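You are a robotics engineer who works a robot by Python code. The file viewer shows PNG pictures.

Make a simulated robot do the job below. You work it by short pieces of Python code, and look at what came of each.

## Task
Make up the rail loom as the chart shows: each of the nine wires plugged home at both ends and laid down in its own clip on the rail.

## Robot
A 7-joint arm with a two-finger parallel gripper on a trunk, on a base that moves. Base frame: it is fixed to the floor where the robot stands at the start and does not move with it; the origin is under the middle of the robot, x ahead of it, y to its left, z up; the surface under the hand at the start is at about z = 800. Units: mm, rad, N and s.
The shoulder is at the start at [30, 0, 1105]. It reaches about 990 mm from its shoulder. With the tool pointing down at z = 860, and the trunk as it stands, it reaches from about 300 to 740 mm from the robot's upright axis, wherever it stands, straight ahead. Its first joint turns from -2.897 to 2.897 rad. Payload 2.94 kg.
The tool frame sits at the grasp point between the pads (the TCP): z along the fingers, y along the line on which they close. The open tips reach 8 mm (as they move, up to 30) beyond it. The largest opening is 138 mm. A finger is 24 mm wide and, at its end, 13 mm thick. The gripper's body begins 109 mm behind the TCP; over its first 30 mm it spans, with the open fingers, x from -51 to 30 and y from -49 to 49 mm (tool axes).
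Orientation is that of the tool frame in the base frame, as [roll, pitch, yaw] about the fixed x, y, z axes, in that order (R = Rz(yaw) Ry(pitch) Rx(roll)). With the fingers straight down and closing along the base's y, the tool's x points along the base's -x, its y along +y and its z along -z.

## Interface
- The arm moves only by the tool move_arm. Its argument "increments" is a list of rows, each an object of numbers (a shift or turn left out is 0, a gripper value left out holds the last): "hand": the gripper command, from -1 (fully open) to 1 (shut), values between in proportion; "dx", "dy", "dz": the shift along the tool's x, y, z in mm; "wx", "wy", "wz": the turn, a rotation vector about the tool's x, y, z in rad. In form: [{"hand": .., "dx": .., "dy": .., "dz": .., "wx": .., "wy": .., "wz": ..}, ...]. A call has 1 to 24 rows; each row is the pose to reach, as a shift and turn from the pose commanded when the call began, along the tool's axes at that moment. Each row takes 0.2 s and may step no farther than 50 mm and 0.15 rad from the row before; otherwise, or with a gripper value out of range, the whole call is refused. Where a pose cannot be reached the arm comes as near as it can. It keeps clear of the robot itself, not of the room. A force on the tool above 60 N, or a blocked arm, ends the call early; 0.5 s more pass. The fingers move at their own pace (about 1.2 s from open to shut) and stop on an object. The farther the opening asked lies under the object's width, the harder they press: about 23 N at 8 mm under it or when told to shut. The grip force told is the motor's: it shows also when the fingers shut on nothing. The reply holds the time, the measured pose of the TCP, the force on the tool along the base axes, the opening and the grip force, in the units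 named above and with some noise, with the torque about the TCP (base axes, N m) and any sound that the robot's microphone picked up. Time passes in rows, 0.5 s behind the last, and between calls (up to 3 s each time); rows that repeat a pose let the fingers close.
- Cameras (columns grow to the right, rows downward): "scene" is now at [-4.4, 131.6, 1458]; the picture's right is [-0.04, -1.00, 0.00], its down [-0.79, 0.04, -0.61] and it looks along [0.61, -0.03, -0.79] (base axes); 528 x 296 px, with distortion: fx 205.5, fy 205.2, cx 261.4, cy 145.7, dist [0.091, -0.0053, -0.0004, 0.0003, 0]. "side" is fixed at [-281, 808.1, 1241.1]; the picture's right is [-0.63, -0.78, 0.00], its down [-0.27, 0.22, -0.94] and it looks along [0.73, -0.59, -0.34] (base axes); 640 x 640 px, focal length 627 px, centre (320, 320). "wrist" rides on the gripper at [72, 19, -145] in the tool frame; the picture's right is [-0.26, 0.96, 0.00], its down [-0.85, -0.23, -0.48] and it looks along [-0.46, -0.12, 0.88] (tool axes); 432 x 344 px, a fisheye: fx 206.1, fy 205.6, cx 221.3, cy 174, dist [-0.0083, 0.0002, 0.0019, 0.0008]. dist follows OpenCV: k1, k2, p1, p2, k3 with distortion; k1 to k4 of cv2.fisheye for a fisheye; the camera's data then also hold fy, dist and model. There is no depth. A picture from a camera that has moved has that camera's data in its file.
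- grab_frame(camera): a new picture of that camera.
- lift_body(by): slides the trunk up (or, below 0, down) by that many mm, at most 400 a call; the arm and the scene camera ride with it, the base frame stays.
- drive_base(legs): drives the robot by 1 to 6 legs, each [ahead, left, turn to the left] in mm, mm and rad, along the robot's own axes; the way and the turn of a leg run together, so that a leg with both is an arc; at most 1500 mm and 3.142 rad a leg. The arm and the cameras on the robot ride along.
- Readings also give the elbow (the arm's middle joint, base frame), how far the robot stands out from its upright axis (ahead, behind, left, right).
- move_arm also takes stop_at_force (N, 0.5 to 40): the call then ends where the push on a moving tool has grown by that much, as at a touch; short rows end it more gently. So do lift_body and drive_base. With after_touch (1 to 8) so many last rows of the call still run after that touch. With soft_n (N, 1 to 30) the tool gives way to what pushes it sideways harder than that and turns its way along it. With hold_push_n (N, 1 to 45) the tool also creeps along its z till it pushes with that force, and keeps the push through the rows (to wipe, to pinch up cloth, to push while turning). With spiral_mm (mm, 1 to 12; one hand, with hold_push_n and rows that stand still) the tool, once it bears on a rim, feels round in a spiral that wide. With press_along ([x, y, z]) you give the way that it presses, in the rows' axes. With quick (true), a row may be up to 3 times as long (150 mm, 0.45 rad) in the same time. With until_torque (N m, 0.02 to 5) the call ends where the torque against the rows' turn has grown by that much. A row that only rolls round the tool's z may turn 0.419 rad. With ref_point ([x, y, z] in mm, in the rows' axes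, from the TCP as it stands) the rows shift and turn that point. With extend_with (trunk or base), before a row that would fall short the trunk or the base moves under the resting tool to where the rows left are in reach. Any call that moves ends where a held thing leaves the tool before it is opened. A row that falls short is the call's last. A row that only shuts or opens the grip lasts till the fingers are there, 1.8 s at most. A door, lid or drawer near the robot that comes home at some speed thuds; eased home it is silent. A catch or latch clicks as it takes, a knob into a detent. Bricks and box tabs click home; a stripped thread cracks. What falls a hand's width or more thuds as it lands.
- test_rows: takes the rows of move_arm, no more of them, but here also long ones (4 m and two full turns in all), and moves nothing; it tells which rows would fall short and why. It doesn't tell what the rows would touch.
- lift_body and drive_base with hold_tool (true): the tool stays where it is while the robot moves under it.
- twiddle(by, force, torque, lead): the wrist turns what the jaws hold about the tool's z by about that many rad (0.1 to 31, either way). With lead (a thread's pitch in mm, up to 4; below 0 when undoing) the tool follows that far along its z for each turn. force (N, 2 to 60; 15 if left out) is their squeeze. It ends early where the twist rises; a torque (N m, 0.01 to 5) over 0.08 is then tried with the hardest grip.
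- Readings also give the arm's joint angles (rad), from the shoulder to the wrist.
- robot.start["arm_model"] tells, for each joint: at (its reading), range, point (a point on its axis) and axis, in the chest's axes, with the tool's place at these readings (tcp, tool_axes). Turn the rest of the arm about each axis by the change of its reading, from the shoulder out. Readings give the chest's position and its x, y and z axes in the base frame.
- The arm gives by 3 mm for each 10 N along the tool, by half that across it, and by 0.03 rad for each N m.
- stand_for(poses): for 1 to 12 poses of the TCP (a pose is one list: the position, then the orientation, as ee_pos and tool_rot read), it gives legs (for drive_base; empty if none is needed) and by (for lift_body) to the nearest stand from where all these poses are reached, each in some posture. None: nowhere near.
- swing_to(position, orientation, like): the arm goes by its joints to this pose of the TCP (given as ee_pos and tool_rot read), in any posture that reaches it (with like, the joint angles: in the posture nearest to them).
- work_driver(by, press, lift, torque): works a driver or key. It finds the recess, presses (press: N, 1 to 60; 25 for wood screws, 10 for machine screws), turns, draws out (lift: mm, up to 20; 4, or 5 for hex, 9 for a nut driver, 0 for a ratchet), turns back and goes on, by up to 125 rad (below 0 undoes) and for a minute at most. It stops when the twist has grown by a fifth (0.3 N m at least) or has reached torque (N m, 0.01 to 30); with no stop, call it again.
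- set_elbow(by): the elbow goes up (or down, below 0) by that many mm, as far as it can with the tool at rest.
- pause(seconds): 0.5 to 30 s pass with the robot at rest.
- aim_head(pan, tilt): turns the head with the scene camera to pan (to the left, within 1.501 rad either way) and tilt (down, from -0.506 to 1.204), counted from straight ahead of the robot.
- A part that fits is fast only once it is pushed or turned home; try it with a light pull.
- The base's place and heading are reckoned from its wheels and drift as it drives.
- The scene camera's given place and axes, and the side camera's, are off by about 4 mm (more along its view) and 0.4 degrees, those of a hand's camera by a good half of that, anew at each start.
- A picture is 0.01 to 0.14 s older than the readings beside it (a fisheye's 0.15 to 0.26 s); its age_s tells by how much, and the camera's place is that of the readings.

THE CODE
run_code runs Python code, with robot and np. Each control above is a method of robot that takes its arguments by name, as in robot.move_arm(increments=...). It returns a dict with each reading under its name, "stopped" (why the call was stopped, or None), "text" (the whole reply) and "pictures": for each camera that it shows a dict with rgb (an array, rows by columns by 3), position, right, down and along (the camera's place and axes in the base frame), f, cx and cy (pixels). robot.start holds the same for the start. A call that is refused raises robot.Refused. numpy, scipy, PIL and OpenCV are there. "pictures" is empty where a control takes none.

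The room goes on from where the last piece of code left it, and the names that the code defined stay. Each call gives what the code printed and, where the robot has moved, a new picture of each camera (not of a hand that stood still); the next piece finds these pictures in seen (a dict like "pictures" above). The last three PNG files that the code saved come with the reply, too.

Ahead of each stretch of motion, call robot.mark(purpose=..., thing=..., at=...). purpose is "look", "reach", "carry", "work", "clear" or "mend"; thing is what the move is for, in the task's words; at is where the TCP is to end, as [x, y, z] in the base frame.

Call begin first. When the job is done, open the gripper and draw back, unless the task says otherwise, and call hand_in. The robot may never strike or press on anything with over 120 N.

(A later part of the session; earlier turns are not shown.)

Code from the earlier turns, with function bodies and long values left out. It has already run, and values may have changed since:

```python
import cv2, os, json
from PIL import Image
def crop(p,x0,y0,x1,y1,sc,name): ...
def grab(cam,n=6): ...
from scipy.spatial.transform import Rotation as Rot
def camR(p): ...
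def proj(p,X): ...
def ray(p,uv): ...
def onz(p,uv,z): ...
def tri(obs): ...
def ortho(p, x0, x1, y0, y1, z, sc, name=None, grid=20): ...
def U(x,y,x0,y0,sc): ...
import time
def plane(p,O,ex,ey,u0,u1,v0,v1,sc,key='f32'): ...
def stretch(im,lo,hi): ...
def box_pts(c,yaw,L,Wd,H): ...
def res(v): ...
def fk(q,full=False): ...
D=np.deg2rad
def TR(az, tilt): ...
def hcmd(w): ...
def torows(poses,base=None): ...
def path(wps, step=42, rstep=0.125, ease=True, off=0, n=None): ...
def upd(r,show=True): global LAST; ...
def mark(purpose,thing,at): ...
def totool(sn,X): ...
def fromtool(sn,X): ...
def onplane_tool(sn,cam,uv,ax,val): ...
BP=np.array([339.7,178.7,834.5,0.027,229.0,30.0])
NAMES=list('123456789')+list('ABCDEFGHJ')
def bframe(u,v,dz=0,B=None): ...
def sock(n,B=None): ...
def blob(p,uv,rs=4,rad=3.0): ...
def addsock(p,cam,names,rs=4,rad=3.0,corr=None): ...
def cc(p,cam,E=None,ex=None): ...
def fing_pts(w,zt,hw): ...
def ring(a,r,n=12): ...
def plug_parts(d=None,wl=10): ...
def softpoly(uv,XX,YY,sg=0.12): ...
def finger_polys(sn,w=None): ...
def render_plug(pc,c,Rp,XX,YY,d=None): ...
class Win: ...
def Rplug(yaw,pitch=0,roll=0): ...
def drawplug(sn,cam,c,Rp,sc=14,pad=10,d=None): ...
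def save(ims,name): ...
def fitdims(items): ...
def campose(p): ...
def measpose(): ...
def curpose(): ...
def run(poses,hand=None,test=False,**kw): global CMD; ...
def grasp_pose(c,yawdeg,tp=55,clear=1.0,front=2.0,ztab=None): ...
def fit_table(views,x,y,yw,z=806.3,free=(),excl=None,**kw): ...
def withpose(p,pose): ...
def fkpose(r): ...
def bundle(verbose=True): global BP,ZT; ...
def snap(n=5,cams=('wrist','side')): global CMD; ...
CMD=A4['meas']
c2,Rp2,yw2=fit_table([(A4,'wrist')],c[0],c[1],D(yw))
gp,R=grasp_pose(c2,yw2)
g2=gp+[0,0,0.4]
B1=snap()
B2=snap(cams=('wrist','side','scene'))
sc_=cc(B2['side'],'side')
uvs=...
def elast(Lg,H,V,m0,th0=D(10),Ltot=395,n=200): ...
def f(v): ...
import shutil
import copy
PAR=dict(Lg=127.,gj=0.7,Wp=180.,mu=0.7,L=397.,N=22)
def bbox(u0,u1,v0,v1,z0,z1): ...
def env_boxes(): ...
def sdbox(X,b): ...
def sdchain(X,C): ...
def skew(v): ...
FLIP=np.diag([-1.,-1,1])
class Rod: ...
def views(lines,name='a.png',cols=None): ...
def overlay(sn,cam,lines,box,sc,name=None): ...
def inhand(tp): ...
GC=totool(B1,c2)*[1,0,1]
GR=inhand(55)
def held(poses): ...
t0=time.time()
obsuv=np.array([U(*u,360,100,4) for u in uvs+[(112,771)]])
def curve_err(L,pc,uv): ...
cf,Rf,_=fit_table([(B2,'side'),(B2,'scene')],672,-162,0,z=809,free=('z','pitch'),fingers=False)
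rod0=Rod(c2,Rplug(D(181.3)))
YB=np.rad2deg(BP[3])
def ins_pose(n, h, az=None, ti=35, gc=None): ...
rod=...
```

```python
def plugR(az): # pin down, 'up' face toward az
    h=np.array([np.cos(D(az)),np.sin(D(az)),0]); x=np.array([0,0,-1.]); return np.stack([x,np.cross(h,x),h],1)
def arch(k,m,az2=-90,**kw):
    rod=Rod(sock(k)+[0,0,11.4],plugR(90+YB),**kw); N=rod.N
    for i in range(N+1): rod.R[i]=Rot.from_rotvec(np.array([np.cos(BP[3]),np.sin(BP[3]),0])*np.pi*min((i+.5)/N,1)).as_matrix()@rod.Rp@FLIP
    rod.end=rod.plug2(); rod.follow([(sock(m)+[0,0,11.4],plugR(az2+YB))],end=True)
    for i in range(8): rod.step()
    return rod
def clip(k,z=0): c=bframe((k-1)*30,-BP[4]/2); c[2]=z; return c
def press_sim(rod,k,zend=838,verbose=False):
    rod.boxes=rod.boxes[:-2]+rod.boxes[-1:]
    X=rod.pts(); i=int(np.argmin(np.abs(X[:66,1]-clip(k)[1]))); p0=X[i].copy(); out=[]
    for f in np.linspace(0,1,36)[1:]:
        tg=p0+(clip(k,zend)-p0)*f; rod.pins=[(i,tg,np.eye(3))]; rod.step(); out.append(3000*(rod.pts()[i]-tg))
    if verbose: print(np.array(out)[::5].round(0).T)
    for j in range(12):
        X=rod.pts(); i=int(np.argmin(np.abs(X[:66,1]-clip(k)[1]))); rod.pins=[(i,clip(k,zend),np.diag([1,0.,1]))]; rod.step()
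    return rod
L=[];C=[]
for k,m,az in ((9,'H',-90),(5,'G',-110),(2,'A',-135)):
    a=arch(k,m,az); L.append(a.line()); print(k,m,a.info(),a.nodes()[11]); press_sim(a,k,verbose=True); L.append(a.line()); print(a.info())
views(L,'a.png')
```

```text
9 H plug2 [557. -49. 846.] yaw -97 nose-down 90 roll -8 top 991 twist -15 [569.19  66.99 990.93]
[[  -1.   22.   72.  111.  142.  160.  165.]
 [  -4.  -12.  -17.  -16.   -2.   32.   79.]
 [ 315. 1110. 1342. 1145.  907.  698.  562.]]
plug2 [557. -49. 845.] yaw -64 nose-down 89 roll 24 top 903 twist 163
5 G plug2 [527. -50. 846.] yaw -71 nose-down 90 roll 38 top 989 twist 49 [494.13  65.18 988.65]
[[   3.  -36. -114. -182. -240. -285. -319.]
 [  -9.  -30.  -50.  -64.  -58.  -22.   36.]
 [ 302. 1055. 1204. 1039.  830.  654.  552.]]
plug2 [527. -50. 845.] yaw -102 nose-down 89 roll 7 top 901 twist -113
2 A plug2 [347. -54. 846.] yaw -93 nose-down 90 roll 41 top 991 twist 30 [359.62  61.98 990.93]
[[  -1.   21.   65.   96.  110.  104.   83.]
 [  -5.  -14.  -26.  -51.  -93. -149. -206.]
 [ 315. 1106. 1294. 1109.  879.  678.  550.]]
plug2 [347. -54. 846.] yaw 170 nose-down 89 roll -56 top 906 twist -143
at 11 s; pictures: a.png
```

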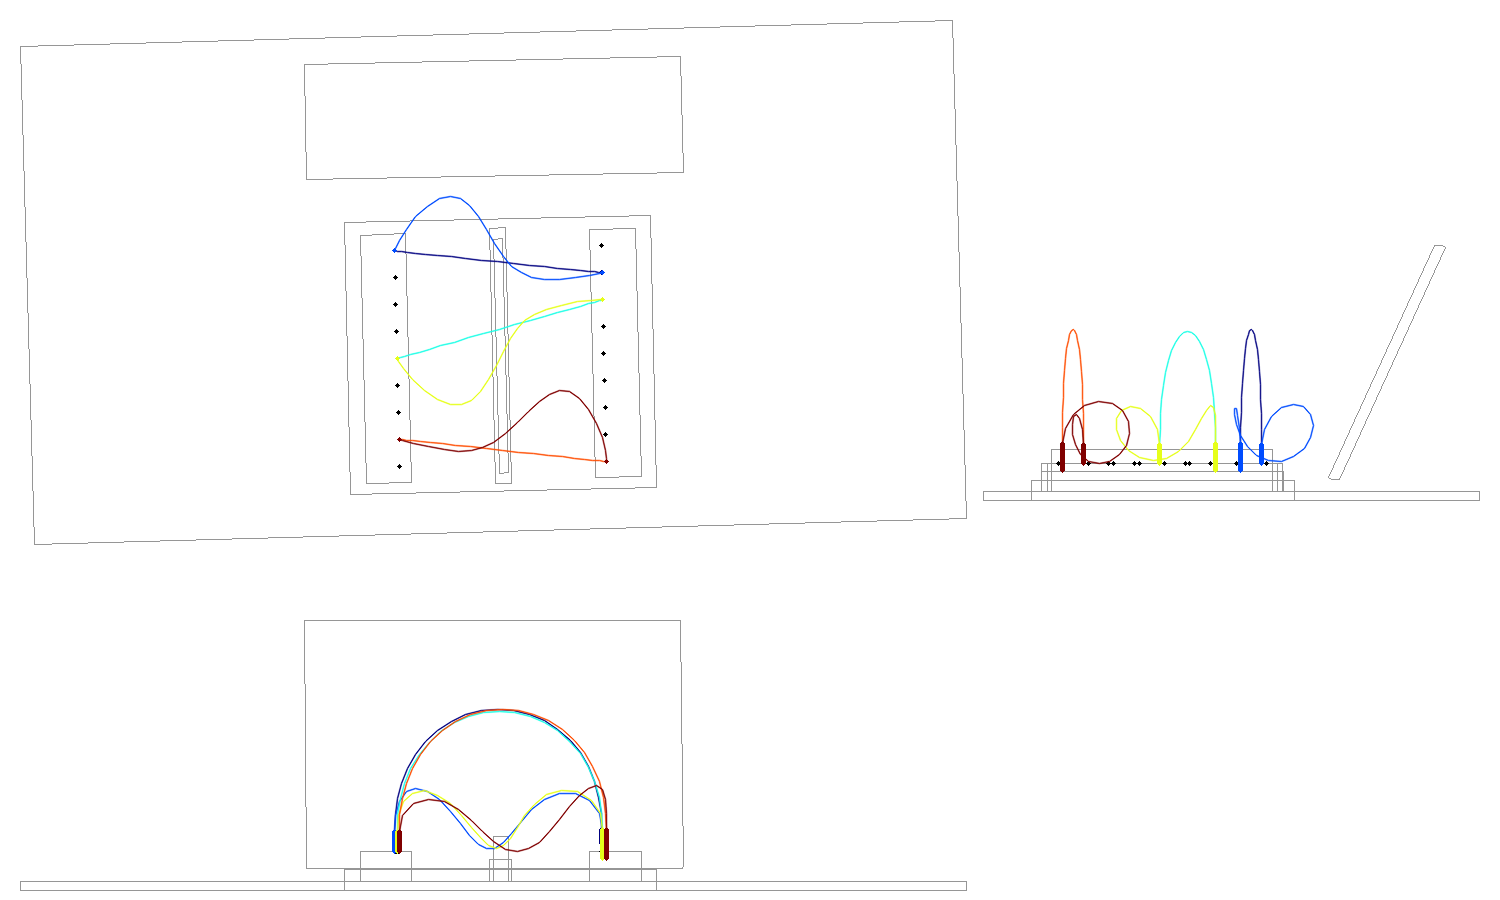

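```python
def settle(pp,k=(0.3,0.07,0.0)):
    # replace the last row by a few that run out gently
    a,b=pp[-2] if len(pp)>1 else curpose(),pp[-1]; w=Rot.from_matrix(a[1]@b[1].T).as_rotvec()
    return pp[:-1]+[(b[0]+(a[0]-b[0])*f,Rot.from_rotvec(w*f).as_matrix()@b[1]) for f in k]
pp=settle(path([([318,-80,1140],TR(165,42)),([440,130,1030],TR(118,15)),ins_pose(9,60),ins_pose(9,20)]))
rod=copy.deepcopy(rod0); rod.follow(held(pp),ds=8); print(len(pp),rod.info())
mark('carry','brown wire plug to socket 9',ins_pose(9,0)[0])
run(pp,hand=1.0)
B3=snap(cams=('wrist','side','scene'))
overlay(B3,'side',[rod.line()],(200,170,480,400),5,'a.png')
crop(B3['wrist'],0,0,432,344,3,'b.png')
```

```text
23 plug2 [ 573. -155.  810.] yaw -92 nose-down 24 roll 0 top 943 twist -1
t 15.8 pos [579.2, 199.7, 886.0] rot [3.141, 0.61, 1.597] F [-0.4, 0.5, -0.1] T [0.02, 0.04, 0.01] w 13.3 ff 23.0 q [-0.723, 1.075, -0.304, 1.033, -0.264, 1.374, 2.171] stop None {"joints allow a turn about the tool's z of": [1.222, -5.411]}
at 16 s; pictures: scene, wrist, side, a.png, b.png
```

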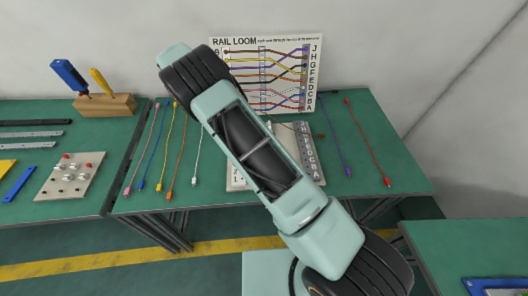

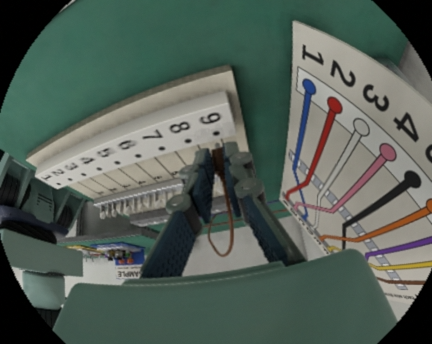

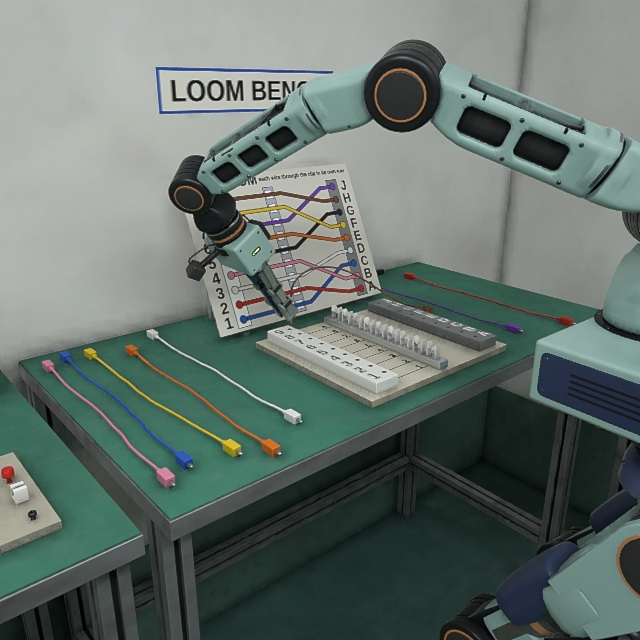

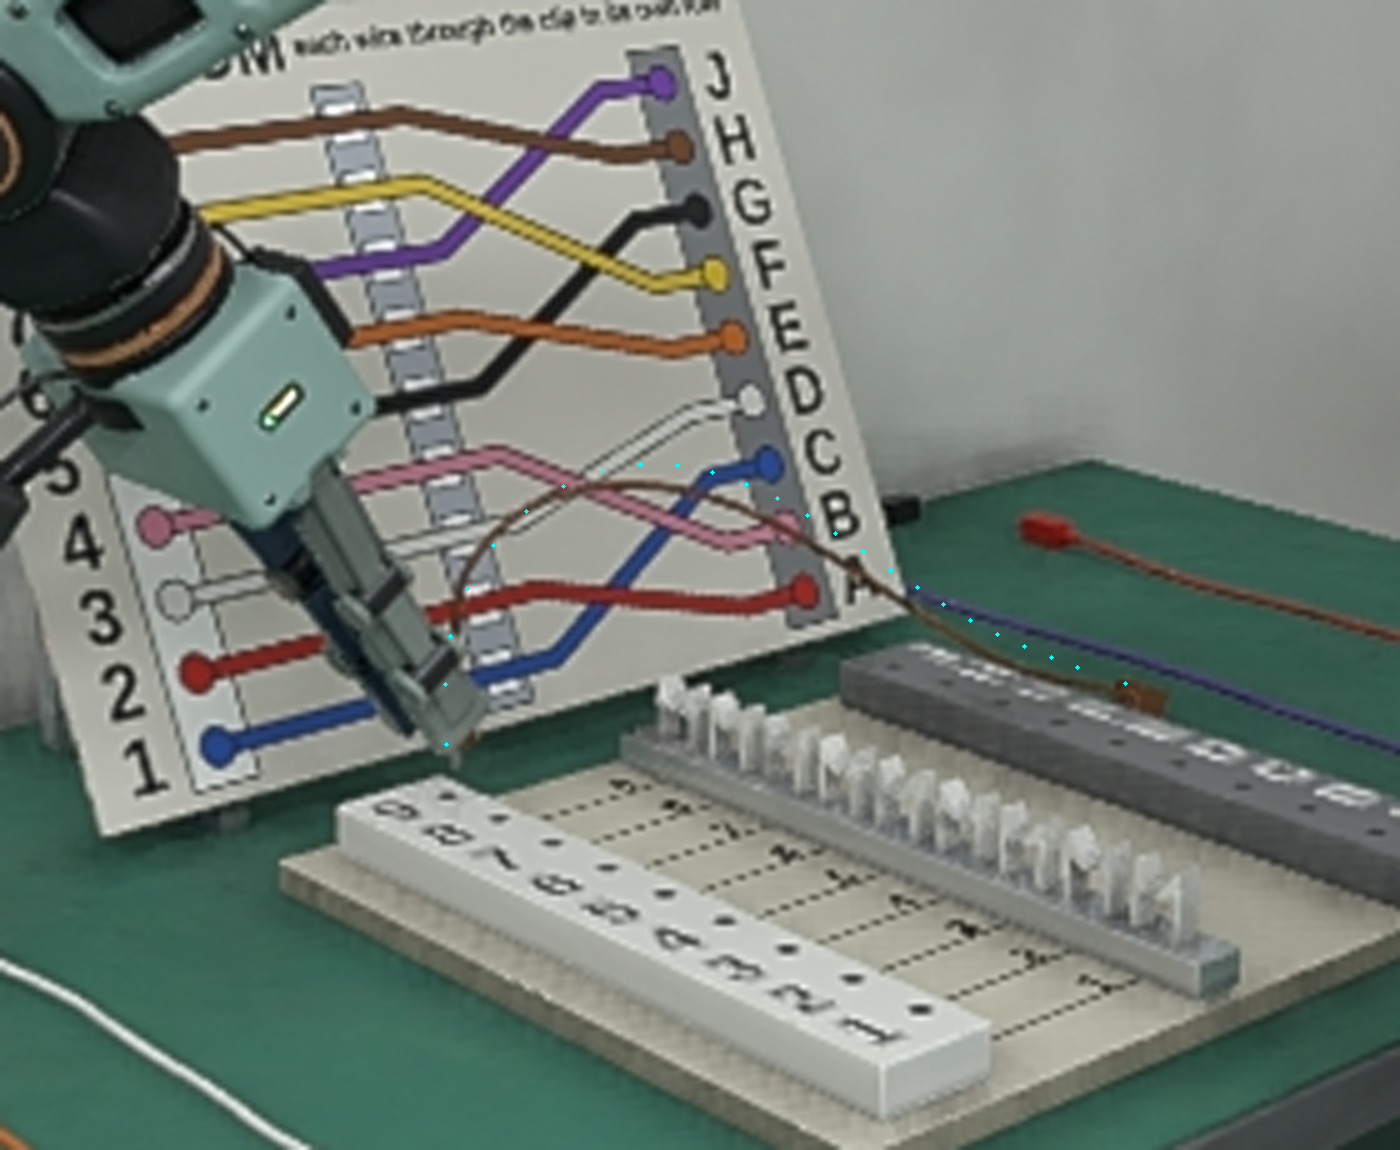

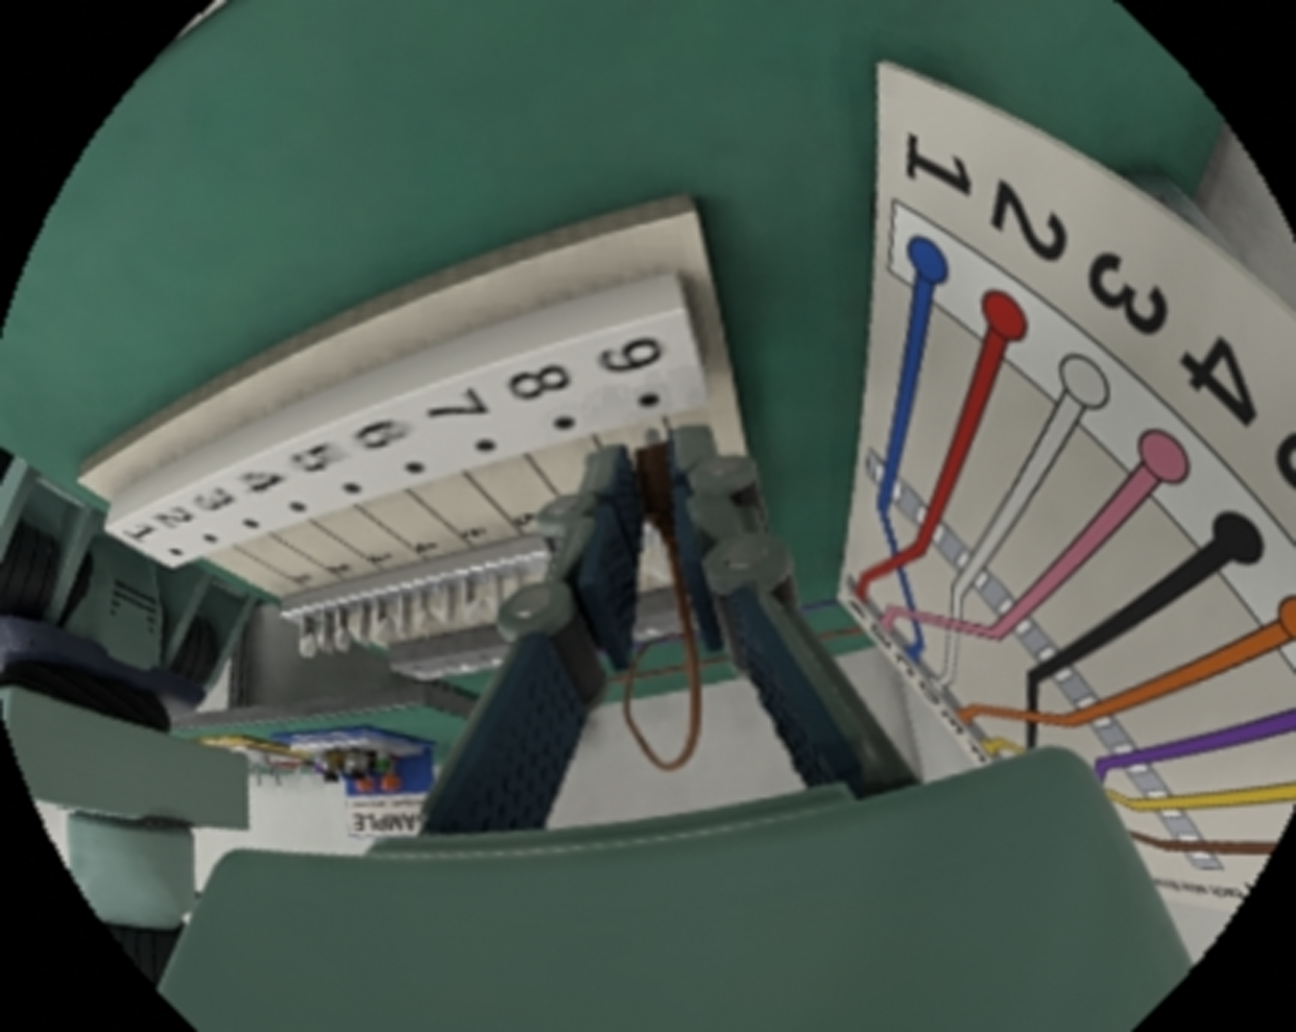

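```python
addsock(B3['wrist'],'wrist','3456789',5,4.2,corr=lambda p:cc(p,'wrist'))
bundle()
def mk(sn,cam,pts,ctr,hs=20,lo=None):
    pc=cc(sn[cam],cam); c=proj(pc,ctr)[0]; sc=600/(2*hs); Mx=np.array([[sc,0,-(c[0]-hs)*sc],[0,sc,-(c[1]-hs)*sc]])
    im=cv2.warpAffine(sn[cam]['f32'].astype(np.float32),Mx,(600,600),flags=cv2.INTER_CUBIC); im=stretch(im,*(lo or np.percentile(im,[0.5,99.8])))
    for X in pts:
        u=proj(pc,X)[0]@Mx[:,:2].T+Mx[:,2]; cv2.drawMarker(im,(int(round(u[0])),int(round(u[1]))),(255,0,0),cv2.MARKER_CROSS,9,1)
    sn['Mx_'+cam]=Mx
    return im
def unmk(sn,cam,x,y): Mx=sn['Mx_'+cam]; return (np.array([x,y],float)-Mx[:,2])/Mx[0,0]
cp,Rp=held([B3['pose']])[0]; tip=cp+Rp[:,0]*21.4; print(tip,sock(9))
save([mk(B3,'wrist',[tip,sock(9)],tip,22),mk(B3,'side',[tip,sock(9)],tip,14)],'a.png')
save([drawplug(B3,'wrist',cp,Rp),drawplug(B2,'wrist',*held([B2['pose']])[0]),drawplug(B2,'side',*held([B2['pose']])[0])],'b.png')
```

```text
3 [0.  1.2] 0.61; 4 [-0.   1.3] 0.56; 5 [-0.   1.3] 0.68; 6 [0.  1.3] 0.7; 7 [0.  1.3] 0.76; 8 [0.  1.4] 0.78; 9 [0.1 1.4] 0.84; 
BP [341.5665, 175.6967, 833.2345, 0.0236, 229.549, 29.9511] sd [0.4  0.43 0.77 0.   0.26 0.03]
tip 27.75156331108125 11.61386034165561 1.0293676756130163
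wrist [ 1.71 -2.02  0.03] [-4.77  1.76  0.79]
side [ 2.43 -2.93 -0.3 ] [-2.31 -0.65 -1.53]
scene [2.91 0.18 6.98] [-1.78  6.1   1.97]
rms 0.05955419562224907 fing [ 0.56 -0.01  0.23  0.14 -0.39  0.29 -0.02  0.07 -0.07  0.12]
[[ 0.07  0.18 -0.12 -0.86  0.05 -0.2 ]
 [ 1.1  -0.52 -0.9   3.81  1.44 -1.47]
 [ 0.76  0.13 -0.87  1.11  2.48  0.51]
 [-0.08 -0.06  0.08  0.03 -0.19 -0.03]
 [-0.06 -0.21  0.07  0.53  0.01  0.3 ]]
[579.77 179.13 844.68] [581.11 181.36 833.23]
at 16 s; pictures: a.png, b.png
```

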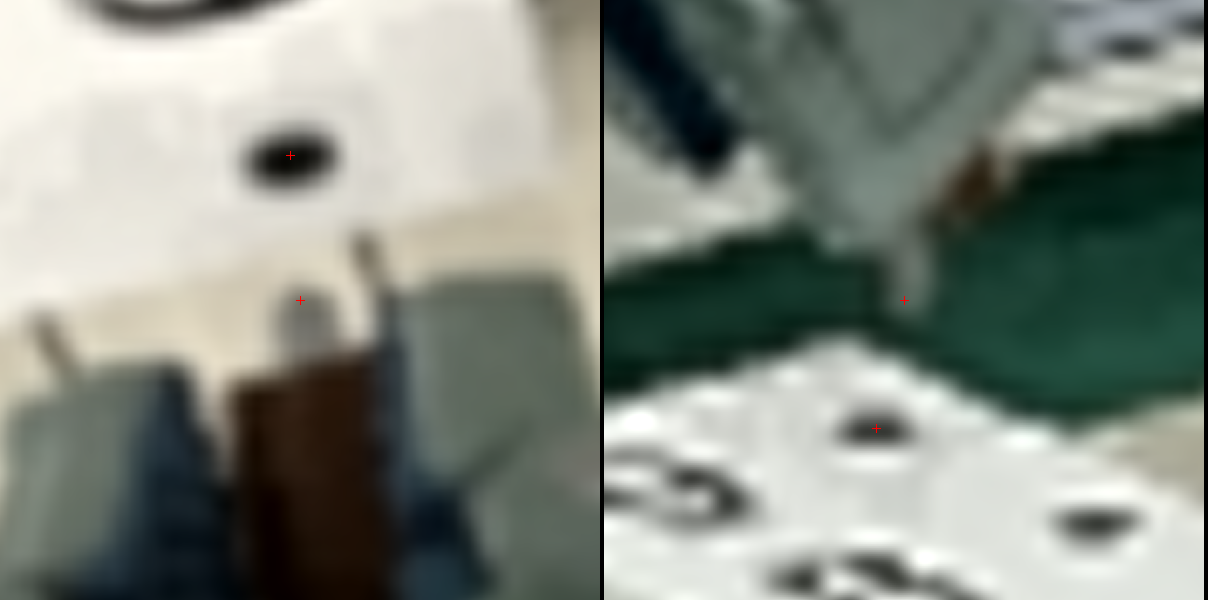

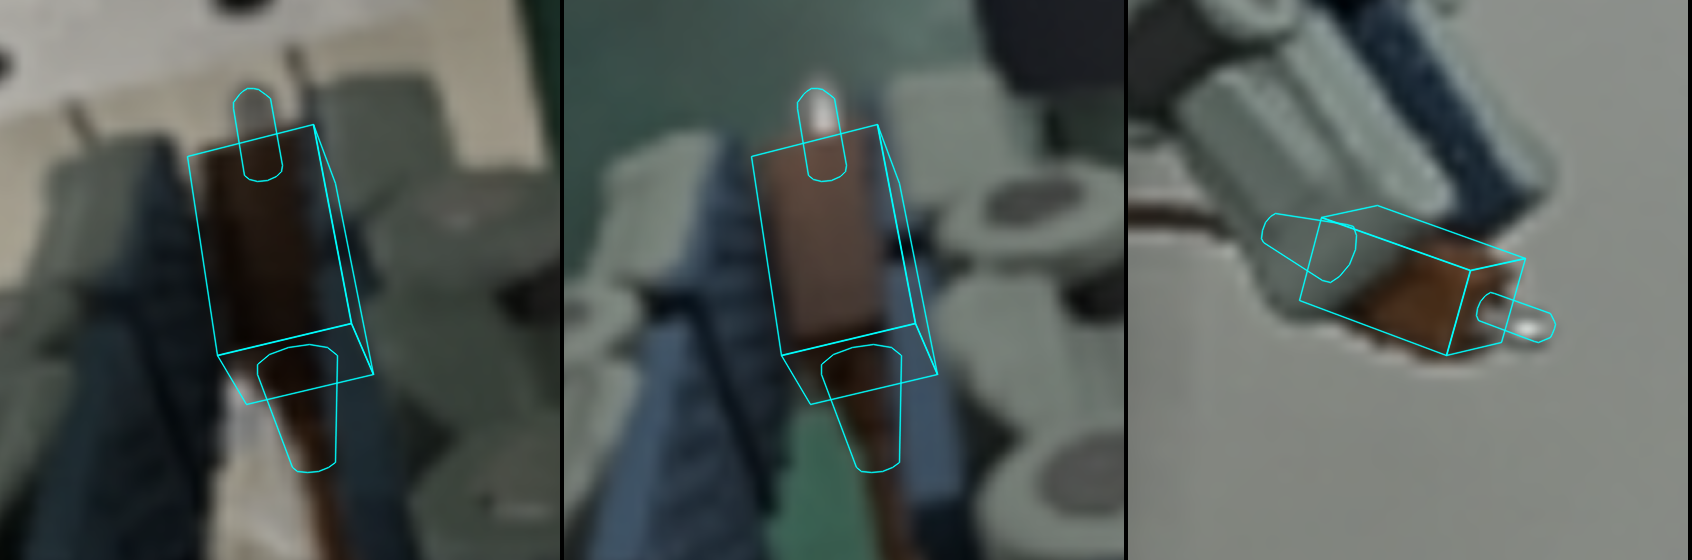

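```python
def tipnow(gc=None,gr=None):
    p,R=measpose(); return p+R@((GC if gc is None else gc)+21.4*(GR if gr is None else gr)[:,0])
GC=GC+[0,0.3,0.6]
mark('work','brown wire plug into socket 9',ins_pose(9,0)[0])
off=CMD[0]-measpose()[0]; print('off',off)
run([ins_pose(9,h) for h in (15,12.5,12)],hand=1.0)
print('tip-sock',tipnow()-sock(9))
B4=snap()
save([mk(B4,'wrist',[tipnow(),sock(9)],tip,22),mk(B4,'side',[tipnow(),sock(9)],tip,14)],'a.png')
```

```text
off [ 1.67  2.39 -2.09]
t 16.8 pos [580.5, 200.8, 877.8] rot [-3.14, 0.61, 1.599] F [0.1, 0.6, -0.4] T [0.0, 0.02, 0.0] w 13.3 ff 23.0 q [-0.723, 1.089, -0.302, 1.03, -0.262, 1.367, 2.176] stop None {"joints allow a turn about the tool's z of": [1.222, -5.585]}
tip-sock [ 0.21 -1.46  2.75]
at 17 s; pictures: scene, wrist, side, a.png
```

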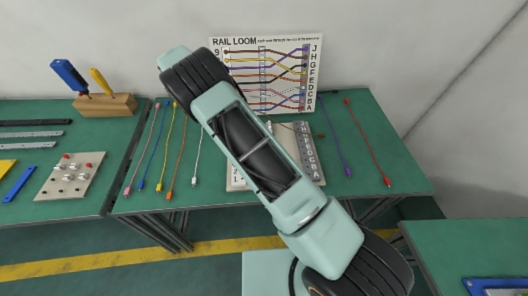

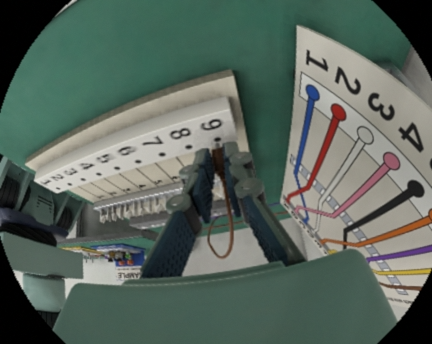

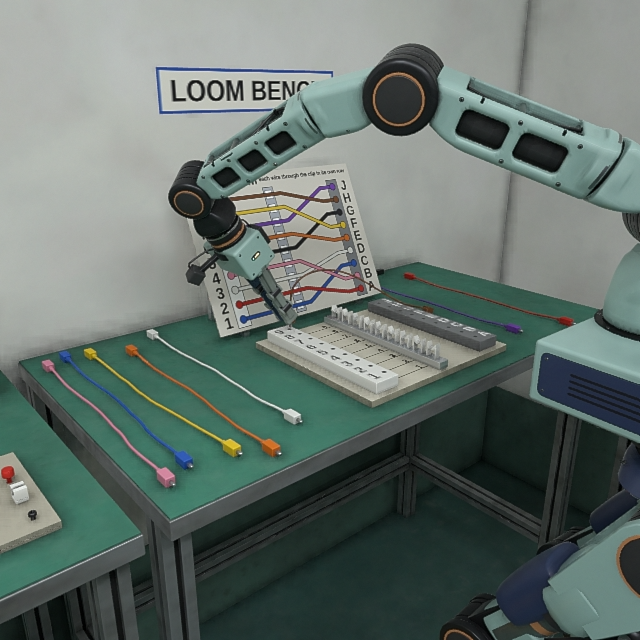

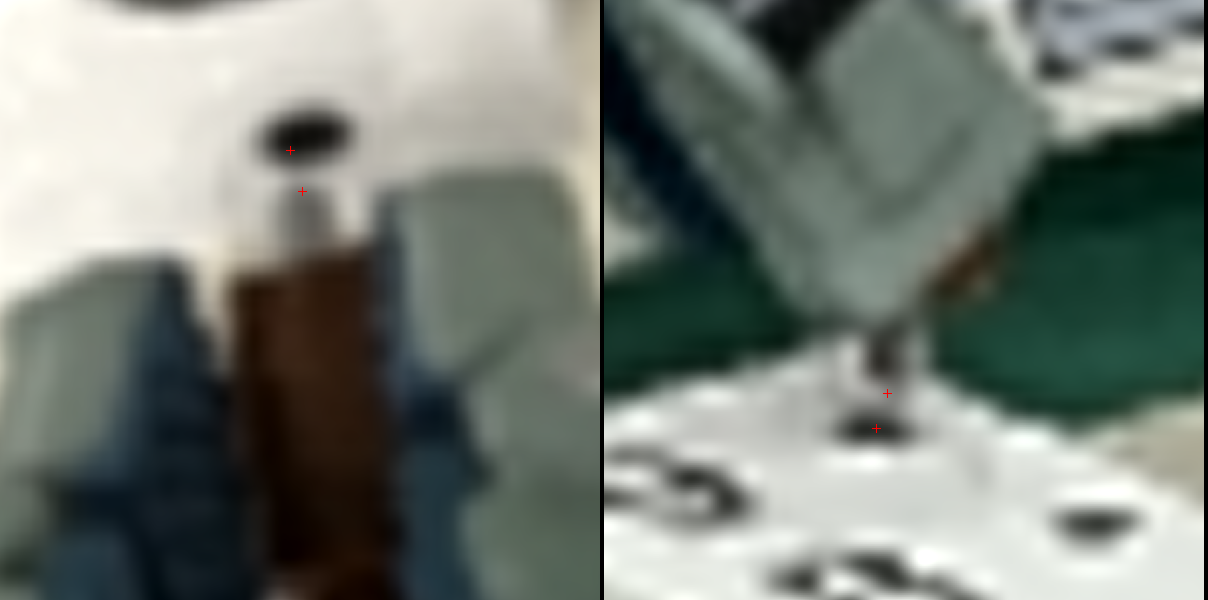

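```python
p0,Rc=curpose()
r=run([(p0+[0.6,0.3,-dz],Rc) for dz in np.arange(1.5,17,1.5)],hand=1.0,stop_at_force=6)
print('tip-sock',tipnow()-sock(9))
B5=snap()
save([mk(B5,'wrist',[tipnow(),sock(9)],tip,22),mk(B5,'side',[tipnow(),sock(9)],tip,14)],'a.png')
```

```text
t 19.0 pos [580.3, 199.9, 869.5] rot [3.141, 0.61, 1.597] F [0.0, -0.6, 1.6] T [0.01, -0.02, 0.0] w 13.3 ff 22.4 q [-0.723, 1.103, -0.302, 1.023, -0.26, 1.358, 2.18] stop stopped in row 8: the force on the tool changed by as much as was asked; the commanded pose now lies on the row's line, as far along as the tool got {"joints allow a turn about the tool's z of": [1.222, -5.585], 'stopped in row 8': "the force on the tool changed by as much as was asked; the commanded pose now lies on the row's line, as far along as the tool got"}
tip-sock [ 0.07 -2.36 -5.55]
at 19 s; pictures: scene, wrist, side, a.png
```

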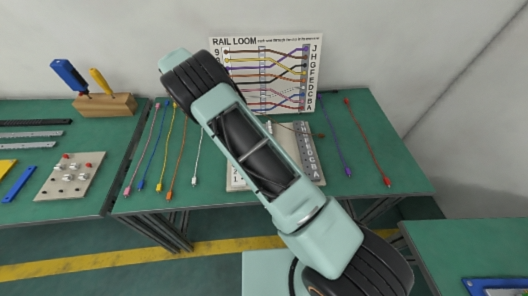

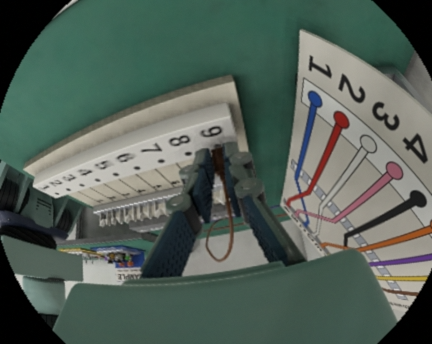

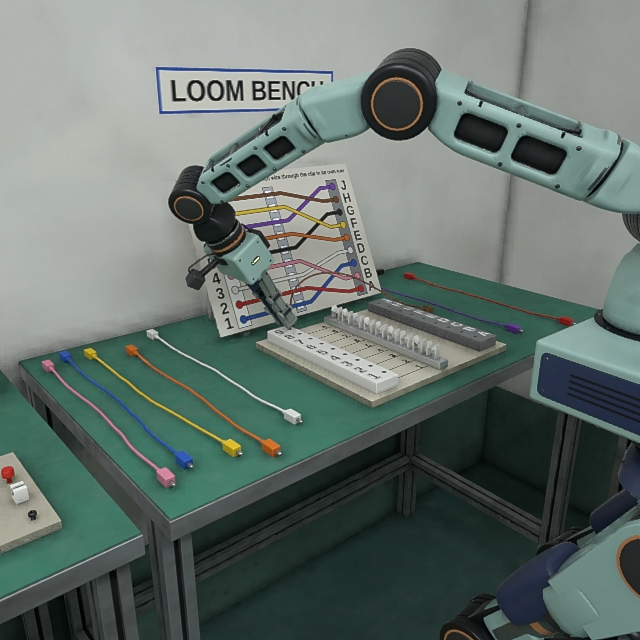

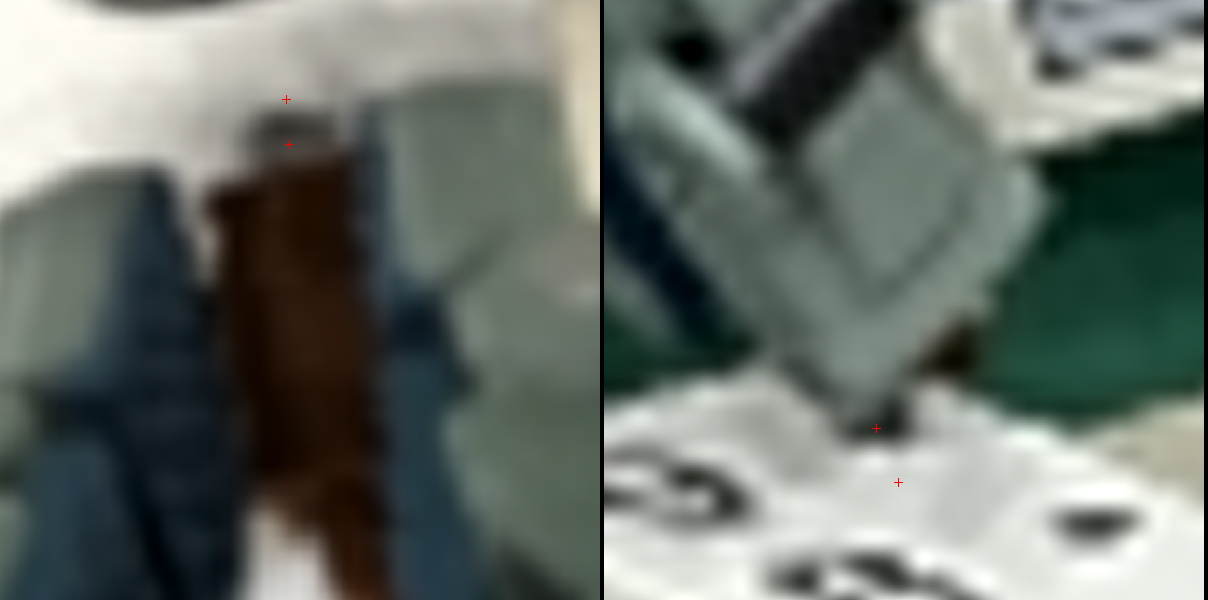

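```python
p0,Rc=curpose()
r=run([(p0+[0,0.5,-dz],Rc) for dz in np.arange(1.5,15,1.5)],hand=1.0,stop_at_force=20)
print('tip-sock',tipnow()-sock(9)); print(r['text'][-300:])
B6=snap()
save([mk(B6,'wrist',[tipnow(),sock(9)],tip,22),mk(B6,'side',[tipnow(),sock(9)],tip,14)],'a.png')
```

```text
t 21.0 pos [582.3, 201.5, 864.7] rot [3.138, 0.622, 1.597] F [-0.9, 0.1, 15.6] T [-0.39, 0.03, 0.01] w 13.3 ff 23.0 q [-0.726, 1.126, -0.305, 1.007, -0.262, 1.363, 2.189] stop None {"joints allow a turn about the tool's z of": [1.222, -5.585], 'heard': 'snap'}
tip-sock [  2.22  -1.26 -10.09]
[1.222, -5.585]
trunk travel left (down, up): [-325.0, 129.0]
robot x, y, heading: [2.5, 1.6, 0.003]
stands out: [627.0, 283.0, 420.0, 283.0]
chest position: [-1.1, -0.6, 1104.2]
chest axes: [[1.0, 0.0, 0.0015], [0.0, 1.0, 0.0004], [-0.0015, -0.0004, 1.0]]
head pan, tilt: [-0.045, 0.911]
heard: snap
at 21 s; pictures: scene, wrist, side, a.png
```

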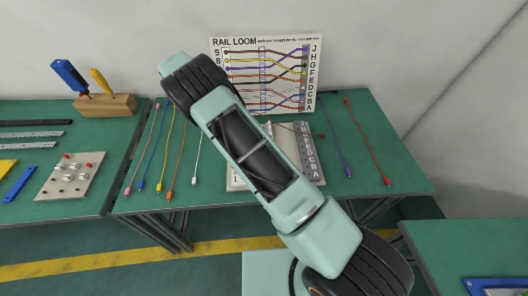

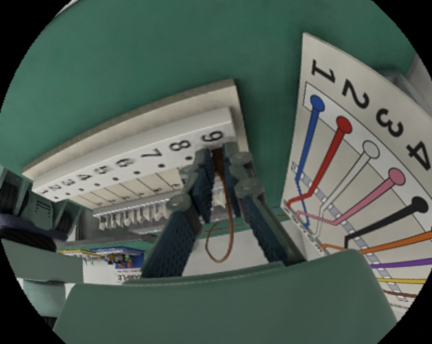

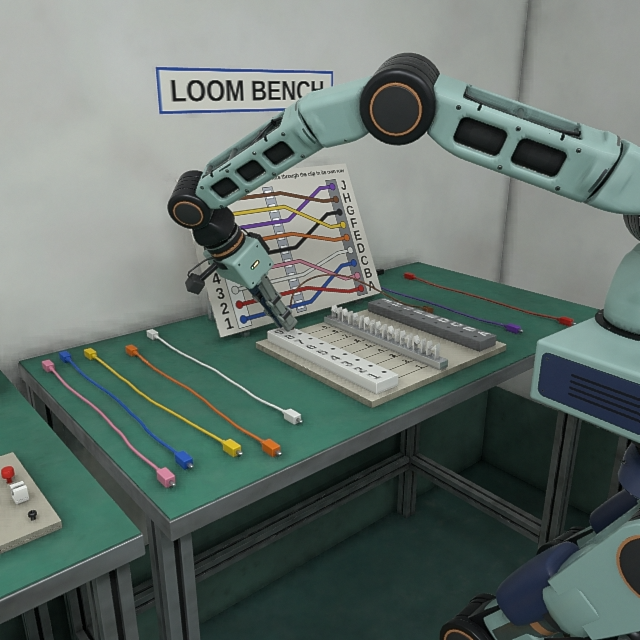

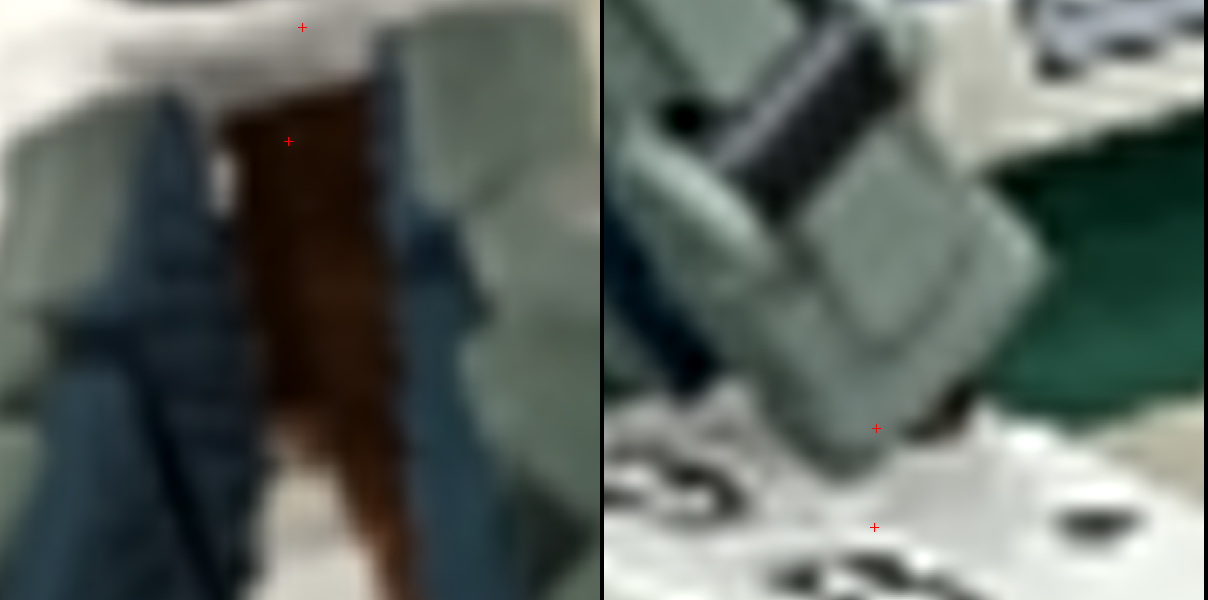

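```python
CMD=(p0+[0,0.5,-13.5],Rc); zseat=measpose()[0][2]
def run(poses,hand=None,test=False,**kw):
    global CMD
    poses=[(q[0],q[1],q[2] if len(q)>2 else hand) for q in poses]
    if test: 
        k=max(1,int(np.ceil(len(poses)/24))); sub=poses[::-1][::k][::-1]
        return robot.test_rows(increments=torows(sub))['text']
    nch=int(np.ceil(len(poses)/24)); sz=int(np.ceil(len(poses)/nch))
    for i in range(0,len(poses),sz):
        ch=poses[i:i+sz]
        r=upd(robot.move_arm(increments=torows(ch),**kw))
        if r['stopped'] or any(k in kw for k in('hold_push_n','soft_n')): CMD=measpose()
        else: CMD=(np.array(ch[-1][0],float),ch[-1][1])
        if r['stopped']: break
    return r
pz=p0+[0,0.5,zseat-p0[2]]
r=run([(pz+[0,0,dz],Rc) for dz in (-3,1.5,2,2)],hand=1.0)
print('tip-sock',tipnow()-sock(9))
```

```text
t 21.9 pos [582.5, 201.1, 865.1] rot [-3.138, 0.61, 1.599] F [-0.1, -0.7, -4.4] T [0.08, -0.06, 0.0] w 13.3 ff 22.9 q [-0.723, 1.11, -0.302, 1.023, -0.257, 1.351, 2.182] stop None {"joints allow a turn about the tool's z of": [1.222, -5.585]}
tip-sock [ 2.12 -1.17 -9.95]
at 22 s; pictures: scene, wrist, side
```

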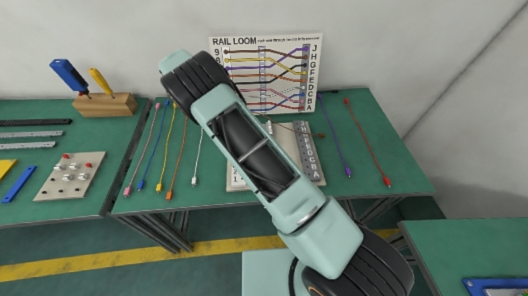

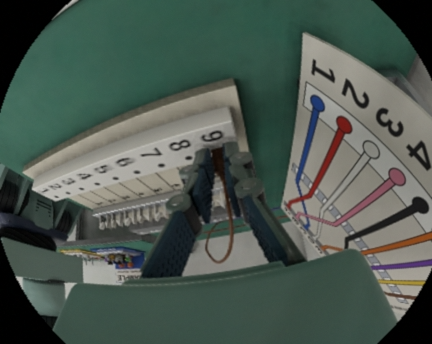

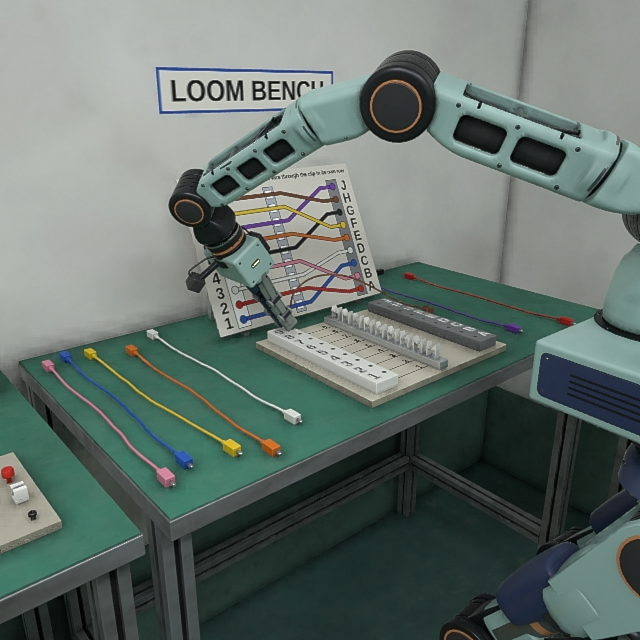

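```python
B7=snap(cams=('side','scene','wrist'))
X,e=tri([(cc(B7['side'],'side'),np.array([428.3,309.3])),(cc(B7['scene'],'scene'),np.array([321.5,135.3]))]); print(X,e)
save([mk(B7,'side',[X],X,25),mk(B7,'scene',[X],X,20)],'a.png')
def grasp_pose2(c,Rp,alpha=35,b0=-5.0,front=2.0):
    # tool pose for a plug with centre c and axes Rp; alpha: angle between fingers and plug; b0: height of the low tip corner against the plug's axis
    tp=90-alpha; R=Rp@inhand(tp).T; a0=11.4-front-24*np.sin(D(alpha))
    corner=c+Rp@np.array([a0,0,b0]); return corner-ZT*R[:,2]+12*R[:,0],R
g,Rg=grasp_pose2(X,Rplug(D(-98),D(20)))
hov=(g-Rg[:,2]*15+[0,0,40],Rg)
p0,Rc=curpose()
pp=settle(path([(p0-Rc[:,2]*35+[0,0,12],Rc),([555,190,985],TR(130,-15)),([530,40,1000],TR(200,10)),([535,-90,950],TR(250,28)),hov],rstep=0.14))
print(len(pp),run(pp,test=True),hov[0])
```

```text
[ 536.51 -145.55  811.02] [ 0.06  0.04 -0.07 -0.12]
28 every row is in reach [ 539.37 -125.25  889.72]
at 22 s; pictures: scene, wrist, side, a.png
```

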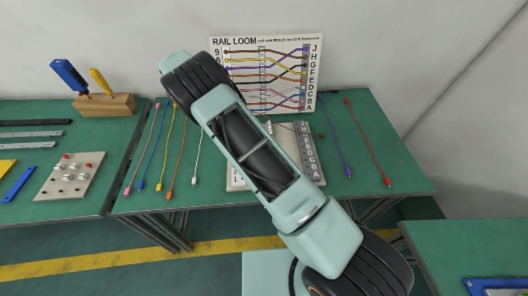

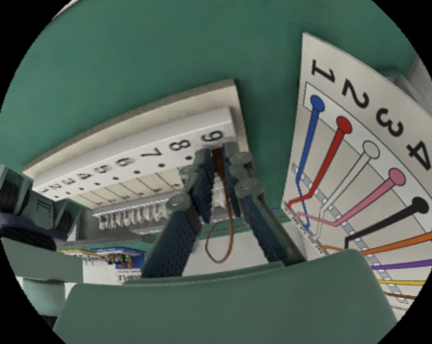

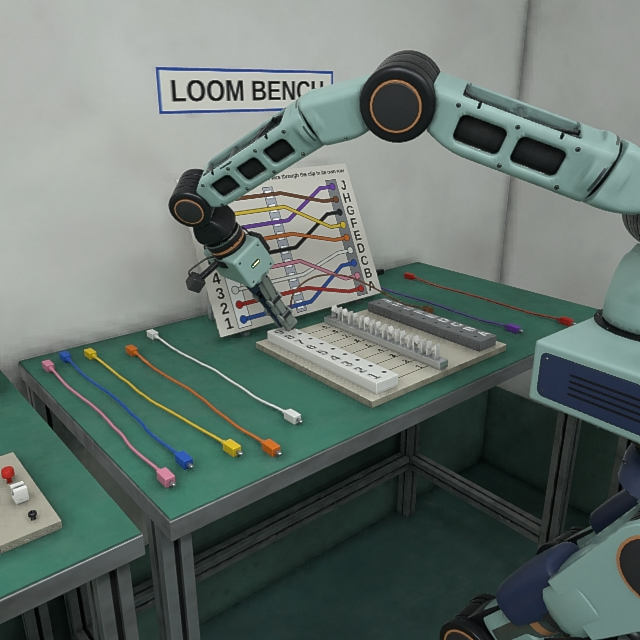

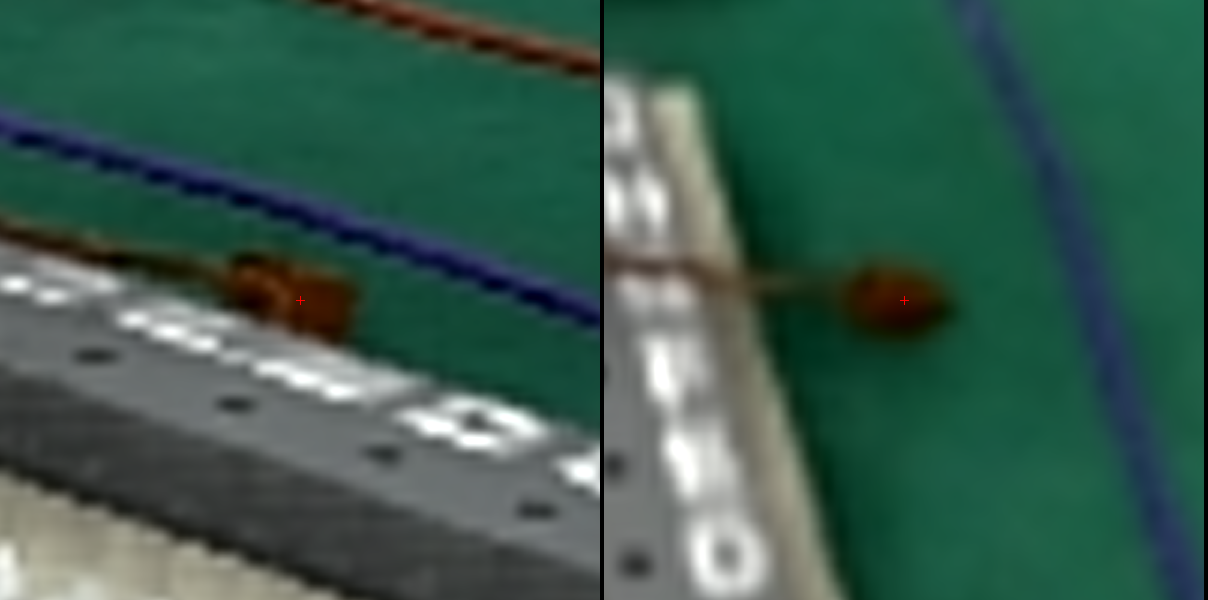

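```python
mark('clear','brown wire plug in socket 9',p0-Rc[:,2]*45+[0,0,25])
pr=p0+[0,0,-1.5]
run([(pr,Rc,hcmd(21)),(pr,Rc,hcmd(21)),(pr-Rc[:,2]*8,Rc,hcmd(22)),(pr-Rc[:,2]*28+[0,0,8],Rc,hcmd(24)),(pr-Rc[:,2]*45+[0,0,28],TR(97,-31),hcmd(24))])
mark('reach','brown wire, free plug',g)
pp=settle(path([([555,190,985],TR(130,-15)),([530,40,1000],TR(200,10)),([535,-90,950],TR(245,28)),hov],rstep=0.147,step=46),(0.2,0.0)); print(len(pp))
run(pp,hand=hcmd(24))
B8=snap(cams=('side','scene','wrist'))
crop(B8['side'],240,230,480,380,6,'a.png')
crop(B8['wrist'],0,0,432,344,3,'b.png')
```

```text
t 23.4 pos [579.3, 226.7, 929.6] rot [-3.139, 0.54, 1.691] F [0.0, 0.0, -0.7] T [-0.03, 0.0, -0.03] w 24.2 ff 0.1 q [-0.74, 0.977, -0.283, 1.051, -0.257, 1.377, 2.082] stop None {"joints allow a turn about the tool's z of": [1.396, -5.411]}
24
t 28.4 pos [538.7, -124.8, 890.0] rot [3.138, -0.61, -1.714] F [0.2, -0.1, 0.3] T [-0.02, 0.01, -0.01] w 24.2 ff 0.1 q [0.037, 0.749, 0.129, 1.648, -0.803, 1.068, -0.848] stop None {"joints allow a turn about the tool's z of": [5.236, -2.269]}
at 28 s; pictures: scene, wrist, side, a.png, b.png
```

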